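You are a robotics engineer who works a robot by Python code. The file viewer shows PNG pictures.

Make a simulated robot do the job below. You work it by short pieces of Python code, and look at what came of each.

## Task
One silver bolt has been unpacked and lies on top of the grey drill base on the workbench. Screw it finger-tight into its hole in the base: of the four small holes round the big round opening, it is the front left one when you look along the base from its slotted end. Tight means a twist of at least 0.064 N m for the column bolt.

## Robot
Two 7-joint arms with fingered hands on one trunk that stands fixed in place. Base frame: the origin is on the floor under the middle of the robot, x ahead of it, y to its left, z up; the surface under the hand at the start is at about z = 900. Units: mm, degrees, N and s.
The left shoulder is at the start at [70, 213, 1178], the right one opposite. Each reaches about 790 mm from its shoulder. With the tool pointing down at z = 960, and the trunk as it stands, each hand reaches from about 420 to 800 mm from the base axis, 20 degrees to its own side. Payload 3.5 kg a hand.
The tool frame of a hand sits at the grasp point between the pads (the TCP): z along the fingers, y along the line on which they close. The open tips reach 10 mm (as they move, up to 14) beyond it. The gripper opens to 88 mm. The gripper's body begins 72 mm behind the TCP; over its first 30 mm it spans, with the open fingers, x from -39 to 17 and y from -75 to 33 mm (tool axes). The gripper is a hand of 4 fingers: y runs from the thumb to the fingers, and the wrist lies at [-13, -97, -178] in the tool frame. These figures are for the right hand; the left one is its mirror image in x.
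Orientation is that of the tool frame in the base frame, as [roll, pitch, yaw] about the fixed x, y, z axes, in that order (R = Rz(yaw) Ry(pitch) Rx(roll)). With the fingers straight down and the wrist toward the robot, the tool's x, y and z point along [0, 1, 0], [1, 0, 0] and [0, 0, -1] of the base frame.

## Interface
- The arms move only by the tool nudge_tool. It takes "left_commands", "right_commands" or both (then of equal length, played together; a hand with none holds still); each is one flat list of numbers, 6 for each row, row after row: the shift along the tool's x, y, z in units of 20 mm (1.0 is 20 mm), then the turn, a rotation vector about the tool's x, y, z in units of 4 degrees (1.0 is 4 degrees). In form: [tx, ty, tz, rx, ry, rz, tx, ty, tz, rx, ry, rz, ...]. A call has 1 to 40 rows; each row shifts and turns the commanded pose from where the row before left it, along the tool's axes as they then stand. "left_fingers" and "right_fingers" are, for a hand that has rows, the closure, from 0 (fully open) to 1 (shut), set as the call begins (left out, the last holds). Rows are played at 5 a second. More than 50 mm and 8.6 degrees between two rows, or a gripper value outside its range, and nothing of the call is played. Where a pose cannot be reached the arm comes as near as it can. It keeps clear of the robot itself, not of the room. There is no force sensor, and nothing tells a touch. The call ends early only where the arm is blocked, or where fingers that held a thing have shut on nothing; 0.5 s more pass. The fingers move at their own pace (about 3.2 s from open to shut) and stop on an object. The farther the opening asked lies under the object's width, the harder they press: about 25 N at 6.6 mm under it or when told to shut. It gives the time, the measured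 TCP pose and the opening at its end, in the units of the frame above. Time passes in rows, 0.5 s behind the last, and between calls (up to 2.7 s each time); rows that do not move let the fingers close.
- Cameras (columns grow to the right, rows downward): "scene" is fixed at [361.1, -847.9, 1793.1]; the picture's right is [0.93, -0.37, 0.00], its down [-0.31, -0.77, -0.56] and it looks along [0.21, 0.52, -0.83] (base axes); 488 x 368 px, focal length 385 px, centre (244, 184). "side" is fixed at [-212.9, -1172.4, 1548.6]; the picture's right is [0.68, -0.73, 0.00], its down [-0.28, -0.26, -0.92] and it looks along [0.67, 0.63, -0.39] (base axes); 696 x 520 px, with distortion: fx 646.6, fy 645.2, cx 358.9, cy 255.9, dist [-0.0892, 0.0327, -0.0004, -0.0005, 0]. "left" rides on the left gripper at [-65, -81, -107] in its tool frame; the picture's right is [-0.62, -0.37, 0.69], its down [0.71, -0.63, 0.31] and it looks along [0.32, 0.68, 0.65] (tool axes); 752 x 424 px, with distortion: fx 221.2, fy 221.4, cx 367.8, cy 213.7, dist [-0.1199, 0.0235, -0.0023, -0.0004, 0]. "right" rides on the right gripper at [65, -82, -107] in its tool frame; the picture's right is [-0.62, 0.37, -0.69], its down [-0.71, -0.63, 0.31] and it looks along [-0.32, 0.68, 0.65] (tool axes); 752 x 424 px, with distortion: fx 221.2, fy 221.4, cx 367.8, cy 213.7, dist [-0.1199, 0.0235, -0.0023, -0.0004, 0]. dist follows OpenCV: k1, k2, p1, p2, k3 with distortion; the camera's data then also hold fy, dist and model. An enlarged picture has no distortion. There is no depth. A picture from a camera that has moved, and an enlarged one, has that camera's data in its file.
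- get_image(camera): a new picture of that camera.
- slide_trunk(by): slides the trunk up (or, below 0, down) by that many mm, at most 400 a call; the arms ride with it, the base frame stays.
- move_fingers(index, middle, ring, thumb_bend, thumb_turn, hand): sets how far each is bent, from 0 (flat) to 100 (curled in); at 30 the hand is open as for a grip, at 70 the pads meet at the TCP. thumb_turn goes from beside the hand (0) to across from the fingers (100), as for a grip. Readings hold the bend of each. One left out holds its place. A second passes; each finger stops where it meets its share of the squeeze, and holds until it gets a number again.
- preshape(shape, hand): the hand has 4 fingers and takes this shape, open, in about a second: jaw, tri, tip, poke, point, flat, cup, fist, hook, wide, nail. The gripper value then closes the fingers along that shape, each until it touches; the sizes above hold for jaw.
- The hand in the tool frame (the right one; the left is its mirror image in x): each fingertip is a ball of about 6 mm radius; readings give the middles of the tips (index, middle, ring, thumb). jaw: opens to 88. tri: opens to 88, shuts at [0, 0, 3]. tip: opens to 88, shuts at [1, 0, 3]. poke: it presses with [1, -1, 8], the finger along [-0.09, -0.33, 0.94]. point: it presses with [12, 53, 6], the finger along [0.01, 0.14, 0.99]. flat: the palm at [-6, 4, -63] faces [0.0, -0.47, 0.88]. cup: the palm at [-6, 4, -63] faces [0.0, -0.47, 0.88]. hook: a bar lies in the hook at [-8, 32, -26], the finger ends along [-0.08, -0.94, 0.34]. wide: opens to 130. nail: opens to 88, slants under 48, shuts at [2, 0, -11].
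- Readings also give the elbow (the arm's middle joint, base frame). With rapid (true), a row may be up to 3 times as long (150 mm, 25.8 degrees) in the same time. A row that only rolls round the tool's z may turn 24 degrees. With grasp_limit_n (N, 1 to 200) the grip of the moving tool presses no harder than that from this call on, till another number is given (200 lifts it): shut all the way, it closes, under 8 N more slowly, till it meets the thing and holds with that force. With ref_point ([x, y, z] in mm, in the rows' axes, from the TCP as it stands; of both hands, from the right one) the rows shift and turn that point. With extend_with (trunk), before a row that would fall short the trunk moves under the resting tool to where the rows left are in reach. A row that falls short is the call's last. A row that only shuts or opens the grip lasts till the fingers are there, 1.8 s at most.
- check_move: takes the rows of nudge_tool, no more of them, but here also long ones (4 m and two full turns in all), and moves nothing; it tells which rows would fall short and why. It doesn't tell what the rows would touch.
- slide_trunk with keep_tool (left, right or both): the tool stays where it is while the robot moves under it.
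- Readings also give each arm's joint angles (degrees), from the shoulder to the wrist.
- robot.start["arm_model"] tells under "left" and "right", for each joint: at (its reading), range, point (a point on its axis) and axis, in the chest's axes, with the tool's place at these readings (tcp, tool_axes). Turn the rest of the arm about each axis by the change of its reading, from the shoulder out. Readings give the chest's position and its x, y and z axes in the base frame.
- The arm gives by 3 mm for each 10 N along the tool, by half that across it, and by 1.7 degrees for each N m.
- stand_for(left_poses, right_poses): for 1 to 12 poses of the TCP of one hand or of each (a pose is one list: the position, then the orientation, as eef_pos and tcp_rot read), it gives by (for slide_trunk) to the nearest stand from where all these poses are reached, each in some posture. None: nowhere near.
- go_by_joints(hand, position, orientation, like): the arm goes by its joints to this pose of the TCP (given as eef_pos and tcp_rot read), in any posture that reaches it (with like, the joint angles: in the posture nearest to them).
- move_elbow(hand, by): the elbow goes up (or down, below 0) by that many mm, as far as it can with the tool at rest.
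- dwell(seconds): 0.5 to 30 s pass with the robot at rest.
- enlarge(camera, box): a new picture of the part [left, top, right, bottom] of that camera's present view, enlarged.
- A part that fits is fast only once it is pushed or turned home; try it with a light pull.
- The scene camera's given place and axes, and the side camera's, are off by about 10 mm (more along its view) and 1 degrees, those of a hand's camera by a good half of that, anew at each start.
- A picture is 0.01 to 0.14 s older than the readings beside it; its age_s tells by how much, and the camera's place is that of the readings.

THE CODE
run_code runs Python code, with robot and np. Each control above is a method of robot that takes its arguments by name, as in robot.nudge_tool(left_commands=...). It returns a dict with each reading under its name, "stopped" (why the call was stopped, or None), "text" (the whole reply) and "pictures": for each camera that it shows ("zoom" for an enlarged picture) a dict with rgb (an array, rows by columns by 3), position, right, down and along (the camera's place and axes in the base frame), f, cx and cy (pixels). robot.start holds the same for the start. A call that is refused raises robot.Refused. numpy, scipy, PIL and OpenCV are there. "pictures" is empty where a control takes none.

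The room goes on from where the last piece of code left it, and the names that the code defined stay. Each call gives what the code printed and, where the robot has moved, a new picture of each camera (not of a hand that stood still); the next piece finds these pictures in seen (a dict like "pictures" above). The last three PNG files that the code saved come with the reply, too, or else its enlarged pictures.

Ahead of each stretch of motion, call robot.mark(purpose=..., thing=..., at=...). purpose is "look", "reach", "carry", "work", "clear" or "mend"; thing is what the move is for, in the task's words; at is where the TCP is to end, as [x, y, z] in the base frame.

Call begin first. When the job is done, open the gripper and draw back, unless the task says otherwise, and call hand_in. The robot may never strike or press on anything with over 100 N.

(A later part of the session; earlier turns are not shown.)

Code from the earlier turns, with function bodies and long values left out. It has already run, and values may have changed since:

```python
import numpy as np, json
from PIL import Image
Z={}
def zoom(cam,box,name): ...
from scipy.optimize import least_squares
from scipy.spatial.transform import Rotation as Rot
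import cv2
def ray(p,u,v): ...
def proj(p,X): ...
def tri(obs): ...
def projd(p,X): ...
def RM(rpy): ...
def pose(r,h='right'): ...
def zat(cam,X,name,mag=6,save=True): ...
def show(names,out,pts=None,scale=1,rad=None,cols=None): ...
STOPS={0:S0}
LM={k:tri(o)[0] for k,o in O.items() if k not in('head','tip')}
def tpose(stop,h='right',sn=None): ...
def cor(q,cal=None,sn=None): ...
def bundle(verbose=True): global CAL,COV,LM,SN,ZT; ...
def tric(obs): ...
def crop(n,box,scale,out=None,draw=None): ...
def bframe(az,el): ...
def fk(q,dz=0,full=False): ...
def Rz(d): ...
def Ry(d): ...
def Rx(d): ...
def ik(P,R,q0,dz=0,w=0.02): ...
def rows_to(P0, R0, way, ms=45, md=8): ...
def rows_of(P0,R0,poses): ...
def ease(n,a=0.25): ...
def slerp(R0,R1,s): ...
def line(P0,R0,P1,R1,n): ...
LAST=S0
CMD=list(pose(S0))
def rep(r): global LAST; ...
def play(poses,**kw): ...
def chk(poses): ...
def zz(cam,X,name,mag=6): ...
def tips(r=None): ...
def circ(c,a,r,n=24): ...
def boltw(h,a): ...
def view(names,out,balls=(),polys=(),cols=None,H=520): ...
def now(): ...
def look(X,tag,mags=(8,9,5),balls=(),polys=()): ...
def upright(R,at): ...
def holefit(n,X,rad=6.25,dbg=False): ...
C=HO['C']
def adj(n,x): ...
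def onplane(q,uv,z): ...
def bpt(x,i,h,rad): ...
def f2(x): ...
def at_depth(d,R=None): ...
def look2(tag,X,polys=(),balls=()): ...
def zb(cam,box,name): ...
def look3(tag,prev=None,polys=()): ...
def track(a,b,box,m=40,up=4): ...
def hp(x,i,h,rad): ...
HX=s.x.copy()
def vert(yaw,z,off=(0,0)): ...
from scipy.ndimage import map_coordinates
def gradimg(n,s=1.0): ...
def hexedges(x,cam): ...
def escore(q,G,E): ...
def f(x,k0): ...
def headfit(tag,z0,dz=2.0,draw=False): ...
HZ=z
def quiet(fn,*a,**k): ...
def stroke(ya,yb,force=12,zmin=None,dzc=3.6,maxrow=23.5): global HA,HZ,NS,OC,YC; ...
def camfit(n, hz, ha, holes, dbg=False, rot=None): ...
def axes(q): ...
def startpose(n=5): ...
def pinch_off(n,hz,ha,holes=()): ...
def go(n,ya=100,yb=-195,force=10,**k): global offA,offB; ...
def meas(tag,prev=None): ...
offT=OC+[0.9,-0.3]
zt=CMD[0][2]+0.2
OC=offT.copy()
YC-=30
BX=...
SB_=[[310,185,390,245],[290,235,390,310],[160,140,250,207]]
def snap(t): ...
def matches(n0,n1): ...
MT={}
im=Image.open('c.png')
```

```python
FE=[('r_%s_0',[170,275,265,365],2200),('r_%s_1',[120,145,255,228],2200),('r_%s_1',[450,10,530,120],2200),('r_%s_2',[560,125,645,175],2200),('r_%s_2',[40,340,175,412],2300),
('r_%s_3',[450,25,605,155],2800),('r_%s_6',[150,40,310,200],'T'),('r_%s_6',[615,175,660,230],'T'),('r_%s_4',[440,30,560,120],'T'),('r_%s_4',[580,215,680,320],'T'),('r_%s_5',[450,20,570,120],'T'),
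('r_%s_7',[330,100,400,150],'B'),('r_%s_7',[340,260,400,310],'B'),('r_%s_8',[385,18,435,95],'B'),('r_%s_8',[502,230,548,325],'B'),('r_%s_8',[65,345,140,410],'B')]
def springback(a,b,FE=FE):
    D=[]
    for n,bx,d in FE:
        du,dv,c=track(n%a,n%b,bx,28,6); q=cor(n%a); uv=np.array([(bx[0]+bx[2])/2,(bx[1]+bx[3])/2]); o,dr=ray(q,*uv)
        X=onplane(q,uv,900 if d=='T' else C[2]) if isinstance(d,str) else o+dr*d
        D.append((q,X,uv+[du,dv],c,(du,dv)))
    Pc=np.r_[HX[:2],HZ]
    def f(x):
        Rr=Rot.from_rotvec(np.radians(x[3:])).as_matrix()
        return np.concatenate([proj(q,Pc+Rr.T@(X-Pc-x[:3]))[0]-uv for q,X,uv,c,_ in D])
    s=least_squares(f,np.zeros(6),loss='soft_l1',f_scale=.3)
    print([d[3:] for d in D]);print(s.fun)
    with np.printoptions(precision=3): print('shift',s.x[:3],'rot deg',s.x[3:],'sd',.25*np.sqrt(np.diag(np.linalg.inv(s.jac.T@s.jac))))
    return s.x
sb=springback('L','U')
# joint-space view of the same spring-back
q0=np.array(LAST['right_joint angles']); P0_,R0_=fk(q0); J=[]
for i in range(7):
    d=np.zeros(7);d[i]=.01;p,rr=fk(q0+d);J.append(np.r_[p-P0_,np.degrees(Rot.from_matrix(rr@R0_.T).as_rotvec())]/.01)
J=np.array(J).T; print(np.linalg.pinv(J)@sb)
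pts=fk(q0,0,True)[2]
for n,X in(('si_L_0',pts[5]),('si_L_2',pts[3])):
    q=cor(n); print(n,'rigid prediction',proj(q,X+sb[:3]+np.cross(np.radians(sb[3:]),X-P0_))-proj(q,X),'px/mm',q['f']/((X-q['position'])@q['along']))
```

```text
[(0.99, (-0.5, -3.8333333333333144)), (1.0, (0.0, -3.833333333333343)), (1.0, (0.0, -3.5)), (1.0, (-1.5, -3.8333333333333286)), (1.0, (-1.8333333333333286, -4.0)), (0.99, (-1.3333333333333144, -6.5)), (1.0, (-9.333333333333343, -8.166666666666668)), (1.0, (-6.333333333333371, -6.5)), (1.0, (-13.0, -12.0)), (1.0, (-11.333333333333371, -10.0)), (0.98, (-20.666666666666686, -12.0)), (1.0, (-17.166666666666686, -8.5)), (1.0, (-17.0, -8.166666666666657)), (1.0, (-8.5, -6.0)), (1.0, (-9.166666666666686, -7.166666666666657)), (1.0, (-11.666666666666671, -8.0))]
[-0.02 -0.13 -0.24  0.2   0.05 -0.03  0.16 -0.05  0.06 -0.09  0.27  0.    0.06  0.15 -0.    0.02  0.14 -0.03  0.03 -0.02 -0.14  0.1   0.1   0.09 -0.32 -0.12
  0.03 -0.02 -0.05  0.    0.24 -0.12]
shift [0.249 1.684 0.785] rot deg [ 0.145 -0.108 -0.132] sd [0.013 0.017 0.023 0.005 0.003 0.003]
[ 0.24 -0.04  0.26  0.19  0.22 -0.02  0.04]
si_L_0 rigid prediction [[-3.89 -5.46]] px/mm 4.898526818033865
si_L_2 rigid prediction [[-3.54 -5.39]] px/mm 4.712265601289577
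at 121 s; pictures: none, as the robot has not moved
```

```python
zt=CMD[0][2]; tw=[]
for k in range(1,8):
    y=YC-4*k; P,R=vert(y,zt,OC); tw.append((P-R[:,0]*3.0*k/7,R))
pth=[(CMD[0].copy(),CMD[1].copy())]*2+tw+[tw[-1]]
c=chk(pth)
if c['text'].startswith('every'):
    robot.mark(purpose='work',thing='silver bolt',at=[float(v) for v in tw[-1][0]])
    r=play(pth,right_fingers=1.0,grasp_limit_n=15); YC-=28
    z,a,_=meas('28','27'); snap('L2')
    view([f'r_L2_{i}' for i in range(11)],'c',cols=3); im=Image.open('c.png'); im.resize((im.width*2//3,im.height*2//3)).save('c.png')
```

```text
every row is in reach
right fingertips at the last pose, as now bent (base frame): [[455.0, -409.0, 996.0], [478.0, -418.0, 1039.0], [489.0, -409.0, 1046.0], [490.0, -435.0, 996.0]]
stop 37 t 124.4 None [469.4, -429.0, 997.8] [179.8, -0.1, -127.9] w 13.4 [70.0, 100.0, 100.0, 66.0, 100.0] 
 tips [[5.1, 8.6, 1.8], [-6.9, -1.8, -49.8], [-20.7, -4.0, -55.0], [-3.3, -8.5, 1.1]] 
 q [112.4, 19.2, -13.8, 45.3, 47.4, -108.2, 143.0] chest [2.8, -7.0, 1176.7]
 meas-cmd [-2.32 -9.08 -3.43] [0.04 0.22 0.1 ]
rhA off [ 6.98 12.56] r 6.54 res 0.78
rhB off [-1.79 -1.82] r 6.24 res 0.05
rhD off [-0.65 -0.92] r 6.09 res 0.67
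28 head 18.02 angle 33.9 score 0.41 pinch off (array([-0.28, -6.84, -1.36]), 0.37086241015199395)
at 124 s; pictures: scene, right, side, b.png, a.png, c.png
```

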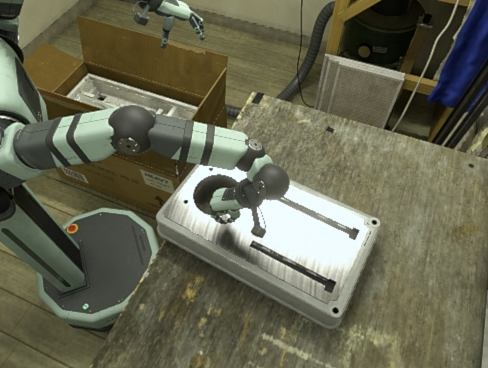

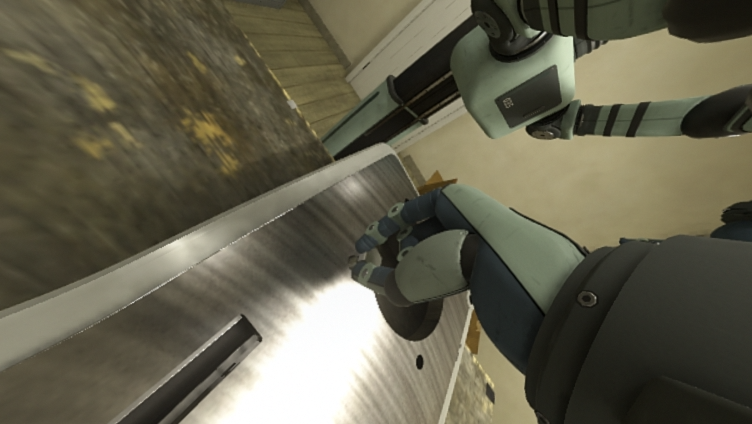

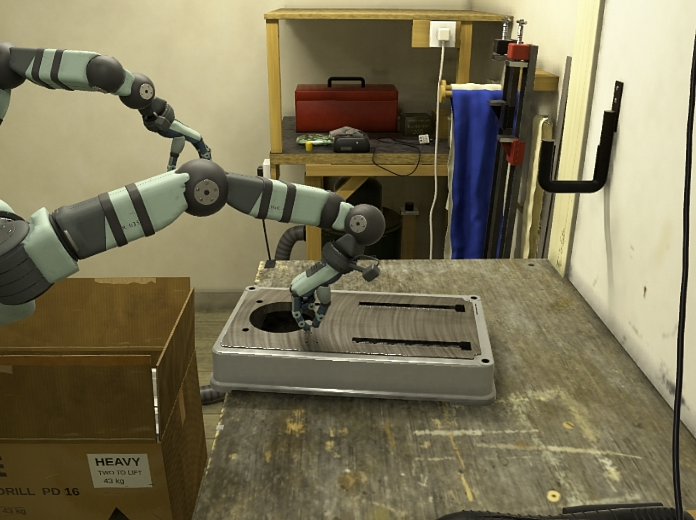

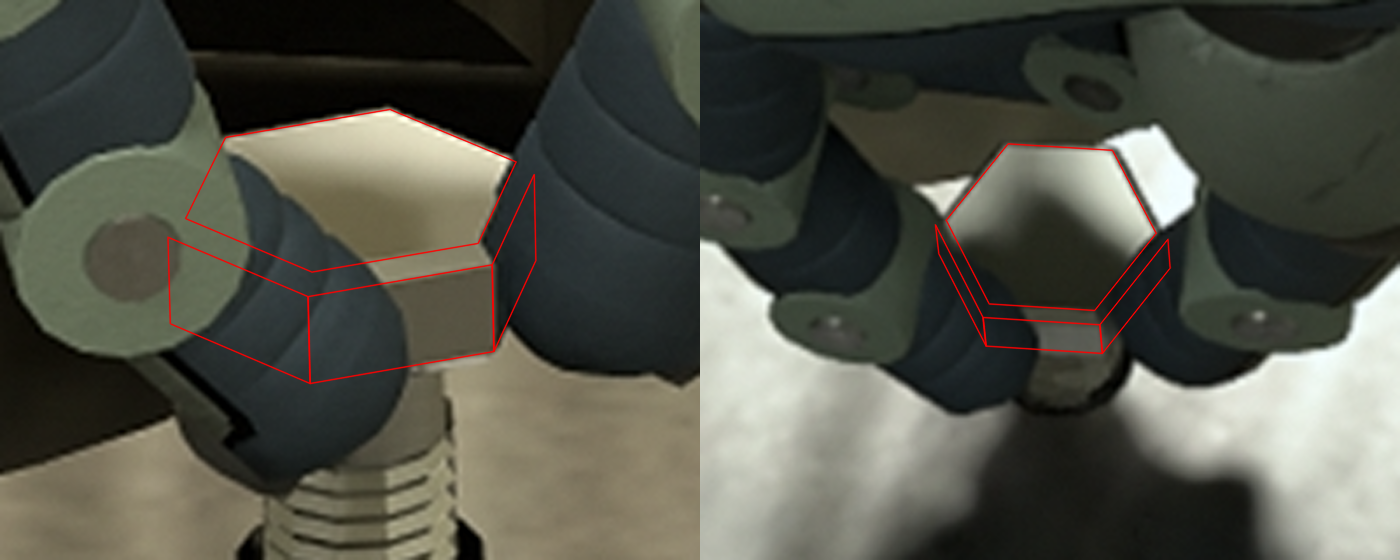

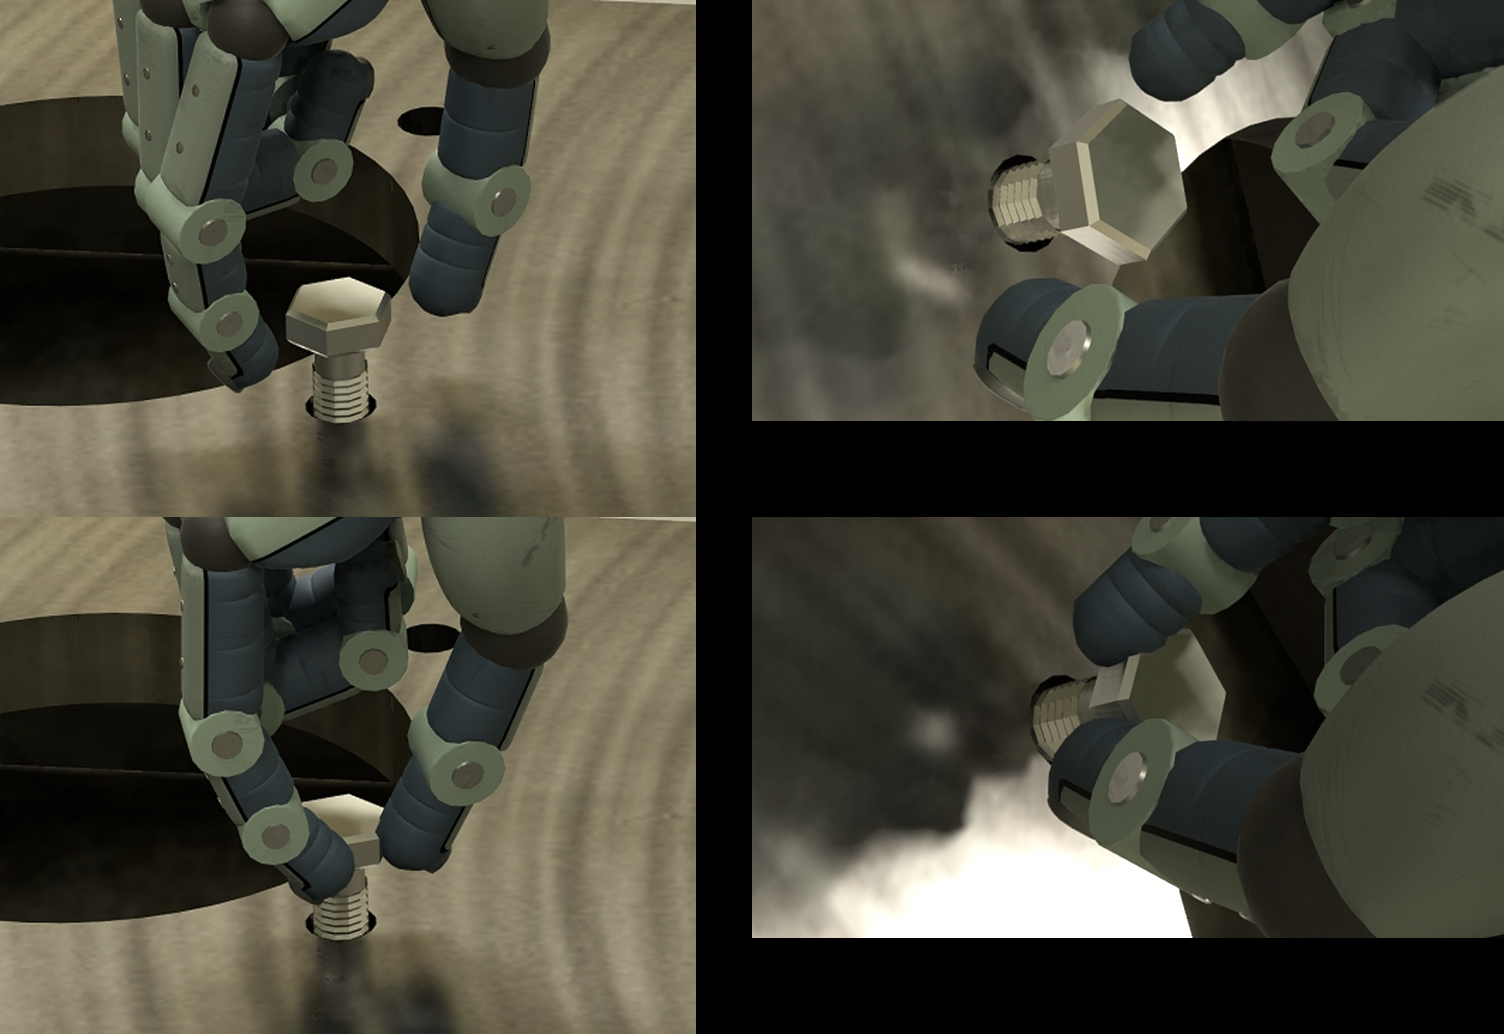

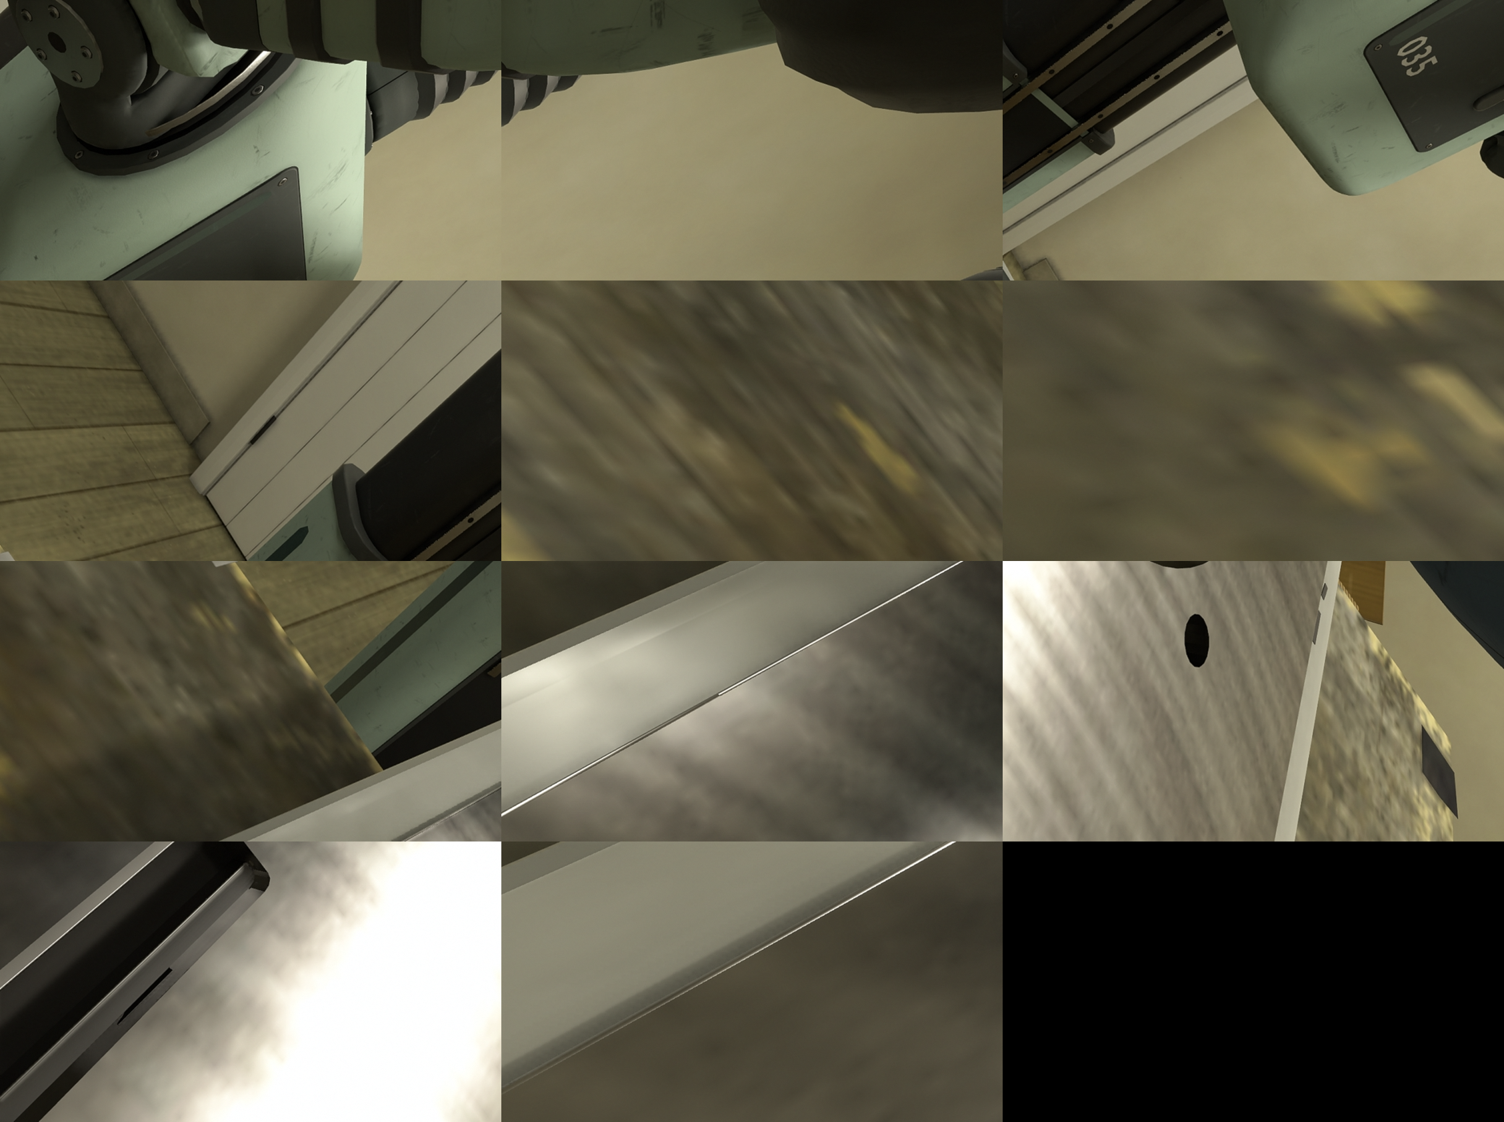

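```python
robot.mark(purpose='clear',thing='silver bolt',at=[float(v) for v in CMD[0]])
r=play([(CMD[0].copy(),CMD[1].copy())],right_fingers=0.6)
z,a,_=meas('29','28'); snap('U2')
FE2=[('r_%s_2',[5,360,110,415],2200),('r_%s_3',[260,180,340,260],2300),('r_%s_3',[360,190,430,260],2300),('r_%s_3',[265,270,340,340],2300),('r_%s_3',[110,5,200,110],2300),
('r_%s_4',[490,170,640,330],'T'),('r_%s_5',[380,120,720,360],'T'),('r_%s_6',[260,35,380,120],'T'),('r_%s_8',[260,70,320,170],'B'),('r_%s_8',[455,30,500,130],'B'),('r_%s_8',[610,235,700,395],'T'),('r_%s_9',[360,10,420,90],'B'),('r_%s_8',[540,60,590,110],1100)]
sb2=springback('L2','U2',FE2)
```

```text
stop 38 t 125.9 None [471.3, -421.4, 1000.2] [179.7, 0.2, -127.9] w 35.9 [54.0, 93.0, 95.0, 53.0, 100.0] 
 tips [[-0.7, 22.2, 2.9], [-6.6, -2.6, -40.6], [-21.1, -5.8, -46.7], [-0.6, -23.9, 2.6]] 
 q [112.7, 19.1, -13.3, 45.4, 47.7, -108.5, 143.0] chest [3.9, -1.4, 1177.6]
 meas-cmd [-0.42 -1.48 -1.03] [0.34 0.11 0.1 ]
rhA off [ -6.83 -10.88] r 6.14 res 0.77
rhB off [-2.29  0.44] r 6.28 res 0.05
rhD off [-1.94  2.04] r 6.32 res 0.38
29 head 18.05 angle 35.3 score 0.85 pinch off (array([2.58, 1.56, 0.48]), 0.6651512889107543)
[(0.85, (-5.0, -4.0)), (0.99, (-9.833333333333343, -4.166666666666657)), (1.0, (-10.0, -3.666666666666657)), (1.0, (-10.0, -4.0)), (0.97, (-9.5, -5.0)), (0.68, (-28.0, -6.166666666666657)), (0.38, (-28.0, 8.5)), (0.45, (-28.0, -11.333333333333332)), (0.43, (-28.0, -3.8333333333333286)), (0.89, (-28.0, -7.833333333333332)), (1.0, (-21.5, -4.0)), (0.74, (-20.333333333333314, -4.666666666666667)), (0.89, (-15.833333333333371, -3.1666666666666714))]
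[-4.99  1.59  0.07  0.07  0.41  0.06  0.32  0.17 -0.95 -0.54  5.81  9.29 -0.17 -2.43  6.34 13.97  0.01 -4.34  1.38 -0.04 -0.43 -7.14 -7.35  0.44  0.76 -3.88]
shift [0.702 1.596 4.744] rot deg [ 0.363 -0.056 -0.236] sd [0.047 0.05  0.074 0.024 0.011 0.012]
at 126 s; pictures: scene, right, side, b.png, a.png
```

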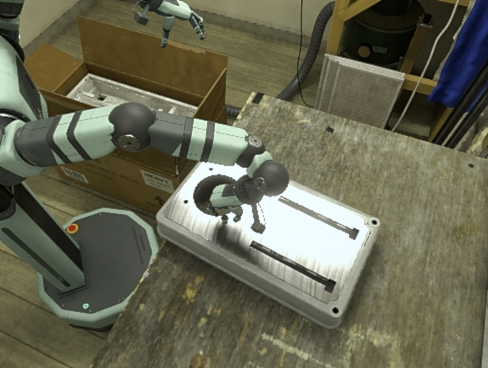

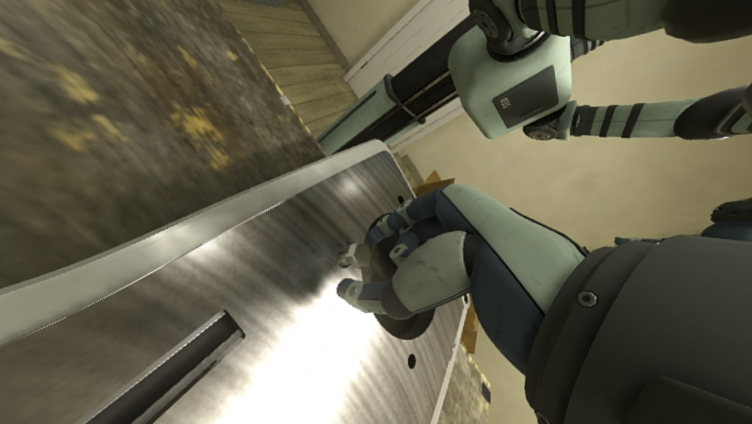

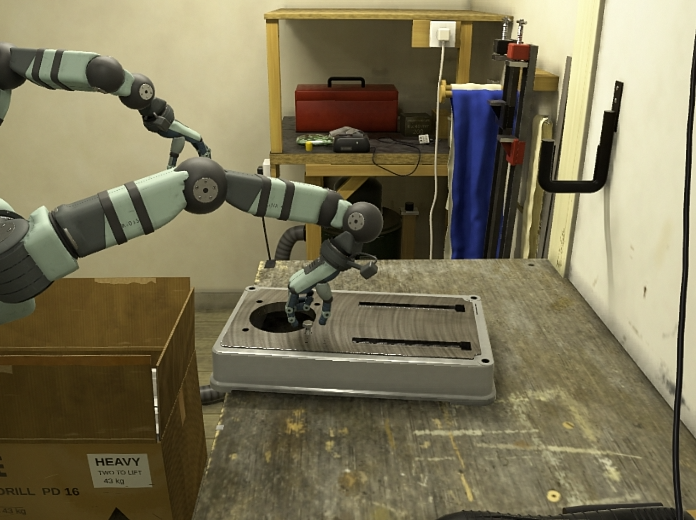

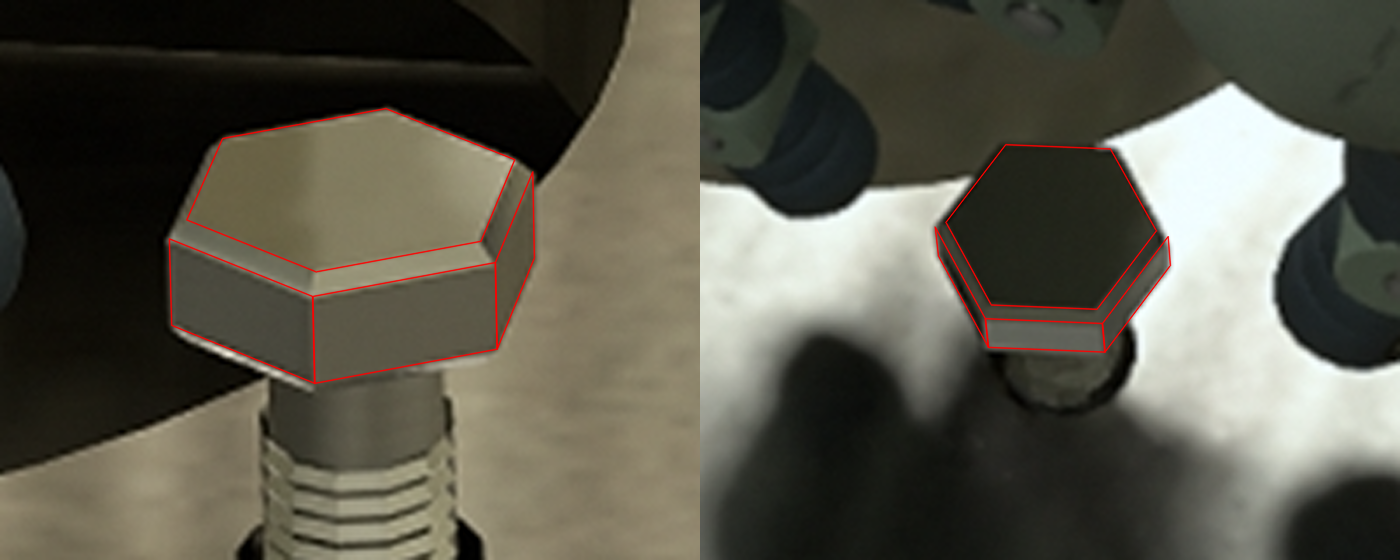

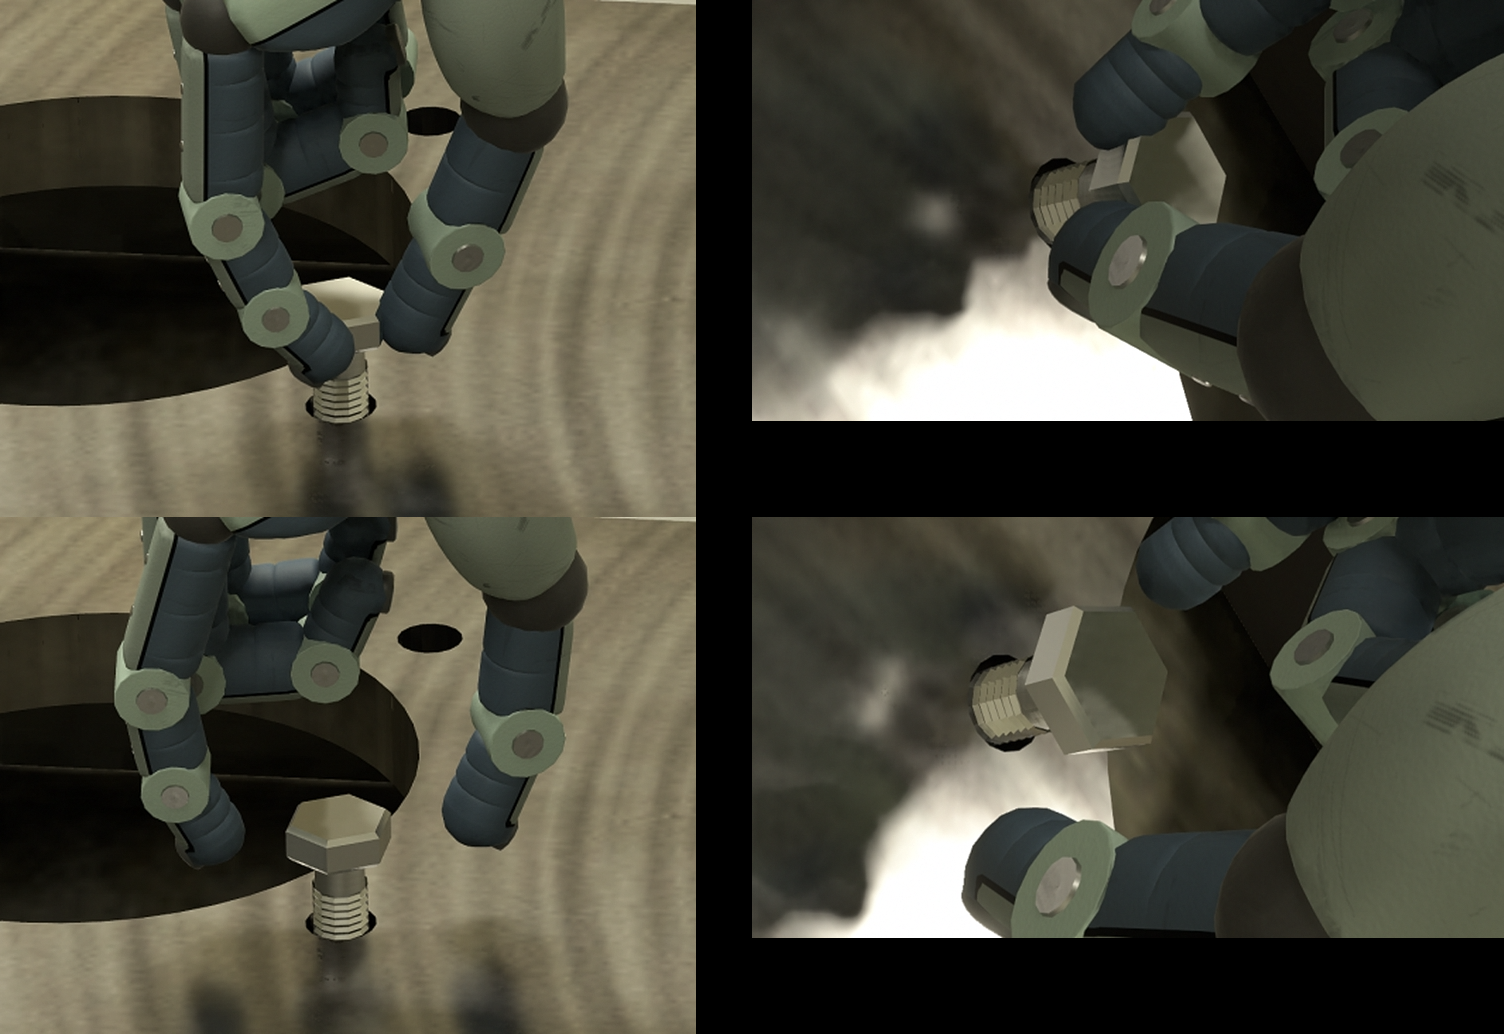

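```python
_tr=track
def track(a,b,box,m=40,up=4): return _tr(a,b,box,110 if m==28 else m,4 if m==28 else up)
sb2=springback('L2','U2',FE2[1:])
track=_tr
def eang(n):
    q=cor(n); g=np.log(Z[n]['rgb'].astype(np.float32).mean(2)+20); x=np.r_[HX[:2],C[2]+18.0,35.0]; out=[]
    for i in range(6):
        t=np.radians(35-60*i); v=q['position']-x[:3]
        if (np.cos(t)*v[0]+np.sin(t)*v[1])/np.hypot(*v[:2])<.5: continue
        for (h0,r0,h1,r1) in((-2.5,9.75,2.5,9.75),(-3.4,8.8,-2.5,9.75)):
            A=np.arange(27,43,.1); pr=[]
            for a in A:
                y=np.r_[x[:3],a]; p=proj(q,np.linspace(hp(y,i,h0,r0),hp(y,i,h1,r1),14)[2:-2]); pr.append(map_coordinates(g,p.T[::-1]-.5,order=1).mean())
            from scipy.ndimage import gaussian_filter1d
            d=np.abs(gaussian_filter1d(np.array(pr),10,order=1,mode='nearest')); out.append((round(float(A[d.argmax()]),1),round(float(d.max()*100),2)))
    return out
for n in('si_23','si_24','si_25','si_26','si_27','si_28','si_29'): print(n,eang(n))
Image.fromarray(np.hstack([crop(n,[280,270,400,430],4) for n in('si_24','si_27','si_29')])).save('a.png')
```

```text
[(0.99, (-9.75, -4.25)), (1.0, (-10.0, -3.75)), (1.0, (-10.0, -4.0)), (0.97, (-9.5, -5.0)), (0.98, (-58.0, -36.75)), (0.97, (-110.0, -45.75)), (0.98, (-41.75, -23.5)), (0.98, (-37.75, -6.25)), (0.96, (-29.25, -6.0)), (1.0, (-21.5, -4.0)), (0.96, (-81.5, -10.0)), (0.89, (-16.0, -3.25))]
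[-0.22 -0.16  0.28  0.08 -0.03 -0.05 -1.03 -1.39  1.47  0.19 -1.8   0.27  0.48 -0.09  0.27  0.03 -0.43 -0.02 -0.06  0.3  -0.01 -1.76  0.21  0.4 ]
shift [2.706 7.903 2.121] rot deg [ 0.432 -0.026 -0.047] sd [0.03  0.024 0.038 0.008 0.007 0.006]
si_23 [(40.4, 0.14), (35.2, 0.73), (34.4, 0.77), (34.6, 1.74)]
si_24 [(40.7, 0.16), (35.2, 0.52), (34.5, 0.61), (34.5, 1.39)]
si_25 [(40.6, 0.15), (35.0, 0.54), (34.0, 0.35), (29.8, 0.28)]
si_26 [(40.7, 0.14), (34.9, 0.61), (30.9, 0.18), (41.1, 1.41)]
si_27 [(40.5, 0.16), (35.1, 1.32), (34.5, 0.68), (34.6, 1.61)]
si_28 [(35.5, 2.1), (35.2, 3.04), (34.7, 0.16), (39.0, 0.68)]
si_29 [(39.9, 0.15), (35.1, 1.87), (34.6, 0.6), (34.6, 0.74)]
at 126 s; pictures: a.png
```

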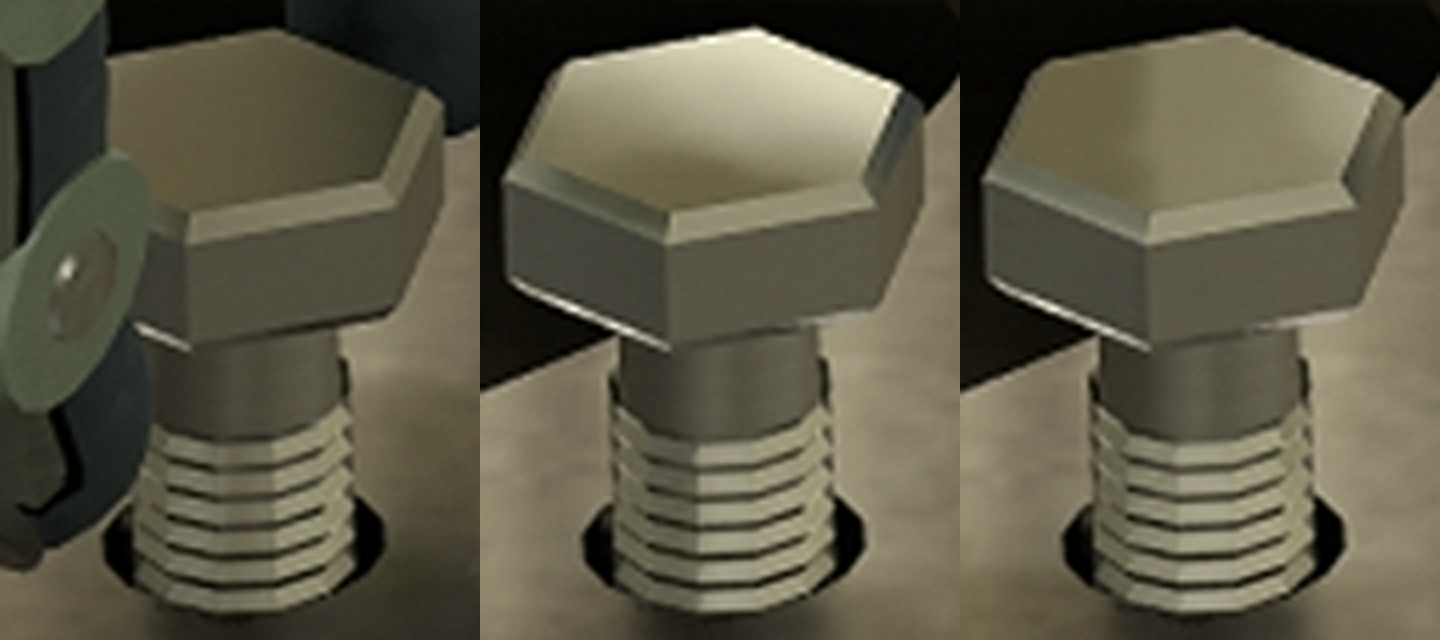

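```python
def chestrot(k):
    A=np.array(STOPS[k]['chest axes']).T; return np.degrees([(A[2,1]-A[1,2])/2,(A[0,2]-A[2,0])/2,(A[1,0]-A[0,1])/2])
with np.printoptions(precision=3):
    for k in list(range(2,13))+list(range(26,39)): print(k,STOPS[k]['right_tcp_rot'],STOPS[k]['chest position'],chestrot(k),STOPS[k]['left_tcp_rot'])
    for s,(a,b) in((sb,(35,36)),(sb2,(37,38))):
        d=chestrot(b)-chestrot(a); t=np.cross(np.radians(d),np.r_[HX[:2],HZ]-[0,0,100]); print('trunk',d,t,'arm shift',s[:3]-t,'arm rot',s[3:]-d,'Nm',(s[3:]-d)/1.7)
for i in range(3):
    p,p1=matches(f'si_L2_{i}',f'si_U2_{i}')
    if len(p): print(i,len(p),np.median(p1-p,0))
q0=np.array(LAST['right_joint angles']); pts=fk(q0,0,True)[2]; P0_=fk(q0)[0]
for n,X in(('si_L2_0',pts[5]),('si_L2_2',pts[3])):
    q=cor(n); print(n,'rigid prediction',proj(q,X+sb2[:3]+np.cross(np.radians(sb2[3:]),X-P0_))-proj(q,X))
```

```text
2 [179.9, 42.0, 116.9] [3.9, -1.3, 1177.0] [0.074 0.195 0.   ] [-179.8, -0.1, 90.0]
3 [179.9, 42.0, 116.9] [4.1, -1.5, 1177.0] [0.086 0.206 0.   ] [-179.8, -0.1, 90.0]
4 [179.9, 42.0, 116.9] [4.1, -1.5, 1177.0] [0.086 0.201 0.   ] [-179.8, -0.1, 90.0]
5 [179.9, 42.0, 116.9] [4.0, -1.5, 1177.0] [0.08  0.201 0.   ] [-179.8, -0.1, 90.0]
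6 [178.2, -35.0, 111.0] [3.9, -2.6, 1178.6] [0.115 0.166 0.   ] [-179.8, -0.1, 90.0]
7 [177.6, -36.8, 111.3] [4.0, -2.7, 1178.6] [0.126 0.166 0.   ] [-179.8, -0.1, 90.0]
8 [177.6, -36.8, 111.4] [3.7, -2.6, 1178.6] [ 0.12   0.155 -0.003] [-179.8, -0.1, 90.0]
9 [178.1, -37.0, 31.2] [3.3, -1.0, 1178.6] [ 0.04   0.166 -0.006] [-179.8, -0.1, 90.0]
10 [177.7, -36.6, -78.5] [3.7, -1.2, 1178.2] [ 0.052  0.183 -0.006] [-179.8, -0.1, 90.0]
11 [178.0, -36.7, -78.9] [4.6, -1.6, 1177.4] [0.063 0.195 0.   ] [-179.8, -0.1, 90.0]
12 [-179.9, 0.0, 144.0] [2.9, -2.9, 1176.0] [0.097 0.172 0.   ] [-179.8, -0.1, 90.0]
26 [179.9, -0.2, -104.7] [4.3, -2.6, 1177.5] [0.063 0.201 0.011] [-179.8, -0.1, 90.0]
27 [179.9, 0.3, -170.1] [3.8, -3.7, 1177.7] [ 0.12   0.183 -0.011] [-179.8, -0.1, 90.0]
28 [-179.8, -0.4, -105.1] [3.3, -1.1, 1177.8] [0.097 0.178 0.   ] [-179.8, -0.1, 90.0]
29 [179.7, 0.0, -169.9] [3.5, -1.4, 1177.9] [ 0.109  0.183 -0.011] [-179.8, -0.1, 90.0]
30 [-179.8, -0.6, -104.9] [3.8, -1.4, 1176.9] [0.04  0.212 0.011] [-179.8, -0.1, 90.0]
31 [179.7, 0.2, -170.0] [4.2, -2.2, 1177.8] [ 0.115  0.183 -0.011] [-179.8, -0.1, 90.0]
32 [-179.9, -0.5, -104.8] [1.9, 0.4, 1178.5] [-0.046  0.04   0.023] [-179.8, 0.0, 90.0]
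33 [-179.9, 0.1, -69.8] [4.5, -0.4, 1179.4] [0.052 0.189 0.   ] [-179.8, -0.1, 90.0]
34 [-180.0, 0.1, -69.8] [3.9, -2.5, 1177.8] [0.057 0.241 0.006] [-179.8, -0.1, 90.0]
35 [179.9, 0.0, -99.7] [3.9, -2.8, 1177.8] [ 0.126  0.212 -0.011] [-179.8, -0.1, 90.0]
36 [179.9, 0.4, -99.7] [3.9, -1.9, 1176.9] [0.069 0.206 0.   ] [-179.8, -0.1, 90.0]
37 [179.8, -0.1, -127.9] [2.8, -7.0, 1176.7] [ 0.298  0.12  -0.017] [-179.8, -0.2, 90.0]
38 [179.7, 0.2, -127.9] [3.9, -1.4, 1177.6] [0.046 0.218 0.006] [-179.8, -0.1, 90.0]
trunk [-0.057 -0.006  0.011] [-0.005  0.991  0.469] arm shift [0.255 0.693 0.317] arm rot [ 0.202 -0.102 -0.143] Nm [ 0.119 -0.06  -0.084]
trunk [-0.252  0.097  0.023] [1.693 4.134 1.058] arm shift [1.012 3.769 1.063] arm rot [ 0.684 -0.123 -0.07 ] Nm [ 0.402 -0.072 -0.041]
0 10 [-16.05 -19.99]
1 7 [-13.29 -18.56]
2 12 [ -6.9  -14.94]
si_L2_0 rigid prediction [[-15.17 -19.21]]
si_L2_2 rigid prediction [[ -7.11 -21.56]]
at 126 s; pictures: none, as the robot has not moved
```

```python
P1=CMD[0]+[0,0,130]; R0=CMD[1].copy(); P0=CMD[0].copy()
pth=[(P0+s*(P1-P0),Rz(35*max(0,s-.15)/.85)@R0) for s in ease(9)]
c=chk(pth)
if c['text'].startswith('every'):
    robot.mark(purpose='clear',thing='silver bolt',at=[float(v) for v in P1])
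    r=play(pth,right_fingers=0.0)
    zb('side',[274,292,344,344],'si_30'); zz('scene',C+[0,0,15],'sc_30',8); z,a,s=headfit('30',HZ,.8); print(z-C[2],a,eang('si_30'))
    zb('side',[225,275,345,365],'si_h2'); [holefit('si_h2',LM[k],dbg=True) for k in 'ABD']
    zb('side',[200,250,510,420],'si_all2'); zb('scene',[140,135,400,335],'sc_all2'); view(['si_30','si_all2','sc_30','sc_all2'],'a',cols=2)
```

```text
every row is in reach
right fingertips at the last pose, as now bent (base frame): [[448.0, -421.0, 1126.0], [475.0, -415.0, 1169.0], [478.0, -401.0, 1176.0], [495.0, -423.0, 1127.0]]
stop 39 t 128.1 None [472.4, -424.1, 1127.7] [-179.8, -0.1, -93.0] w 84.0 [32.0, 93.0, 95.0, 33.0, 98.0] 
 tips [[0.1, 45.7, 2.4], [-6.6, -2.6, -40.6], [-21.1, -5.8, -46.7], [0.5, -49.6, 1.4]] 
 q [126.0, 4.6, -35.2, 53.2, 20.6, -112.2, 128.2] chest [3.5, -1.9, 1177.6]
 meas-cmd [ 0.68 -4.18 -3.53] [-0.11 -0.19  0.  ]
18.0175313292973 34.906325340270996 [(40.2, 0.16), (35.2, 0.66), (34.6, 0.49), (28.3, 0.13)]
si_h2 off [-0.33 -0.59] r 6.25 res 0.06
si_h2 off [-0.06 -0.46] r 6.26 res 0.07
si_h2 off [-0.31 -0.1 ] r 6.3 res 0.04
at 128 s; pictures: scene, right, side, a.png
```

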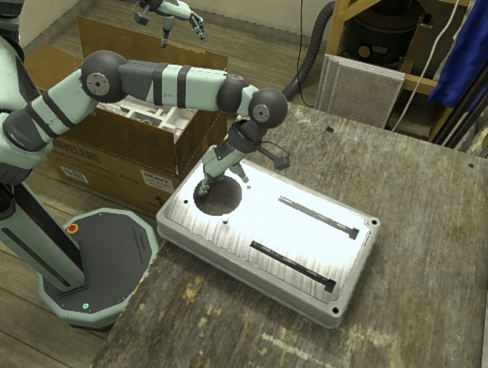

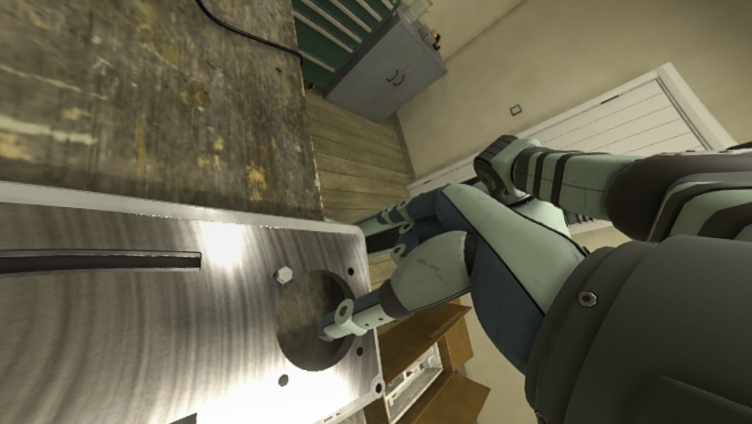

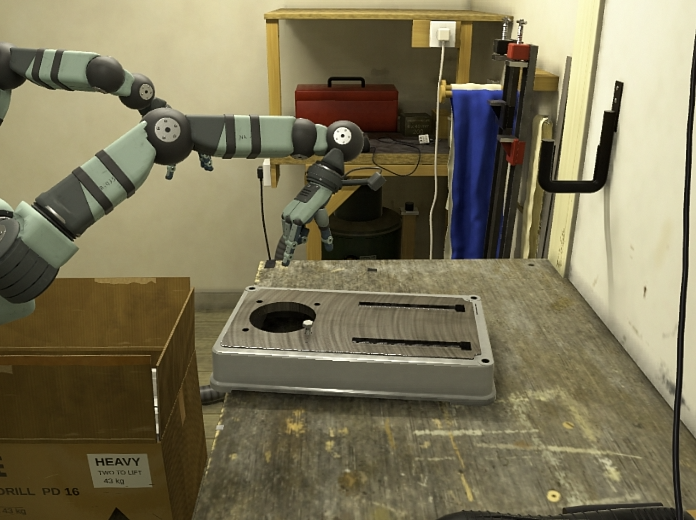

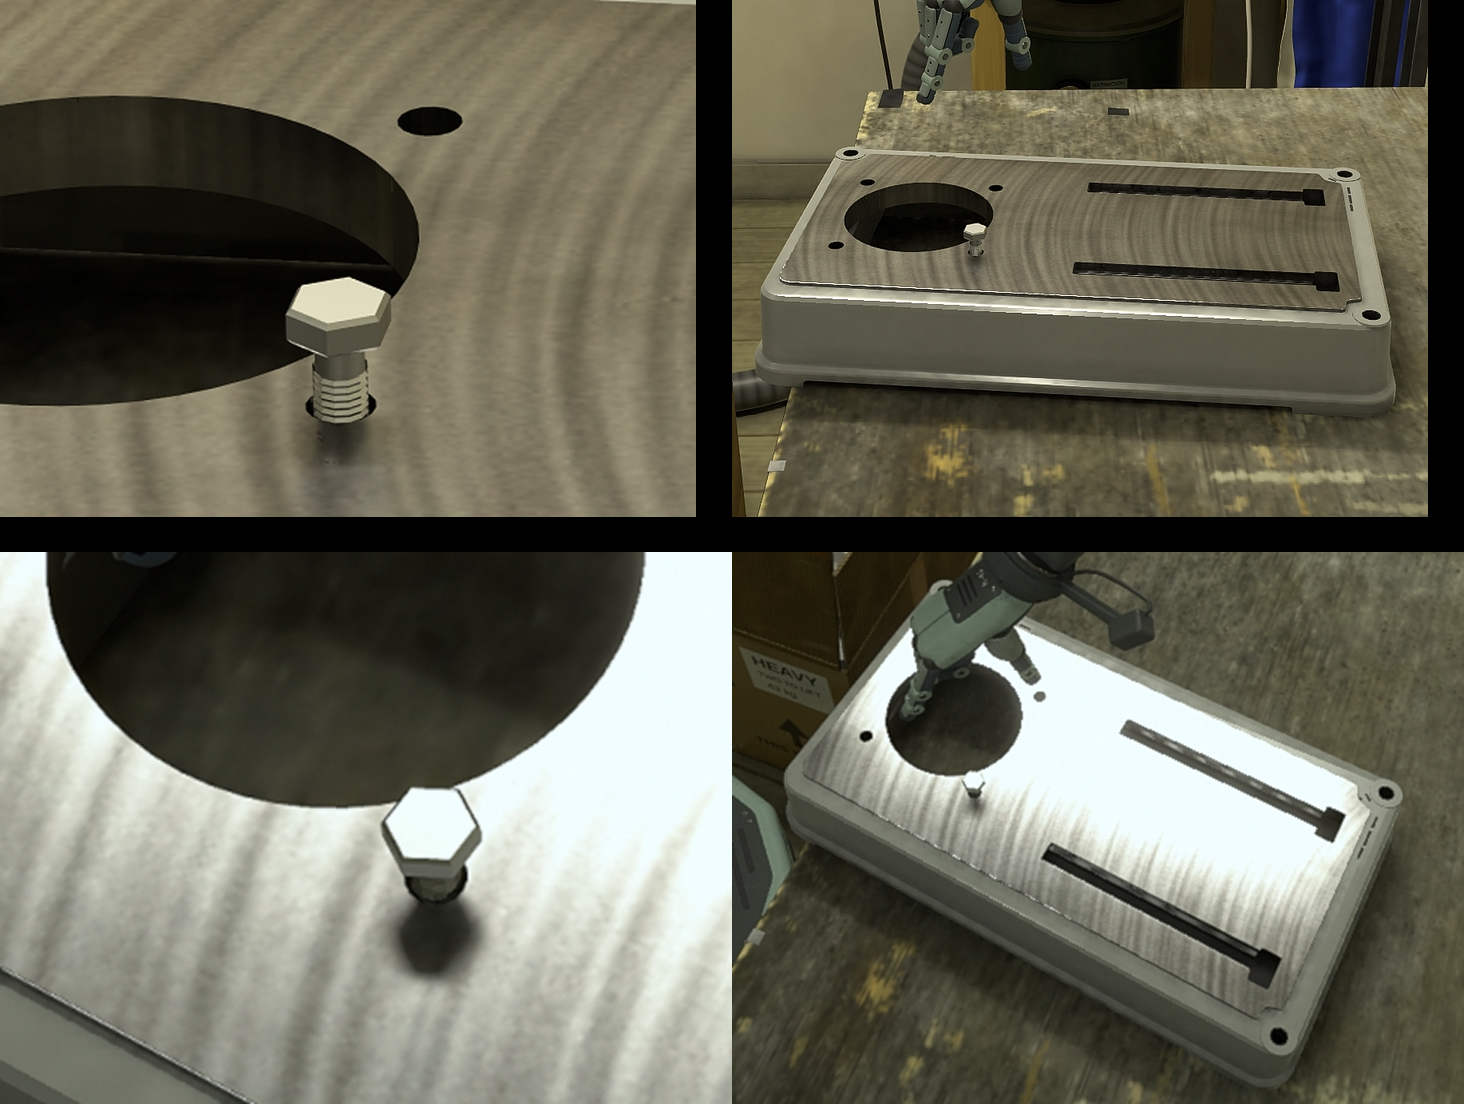

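Request:
hand_in()

```text
Handed in.
```

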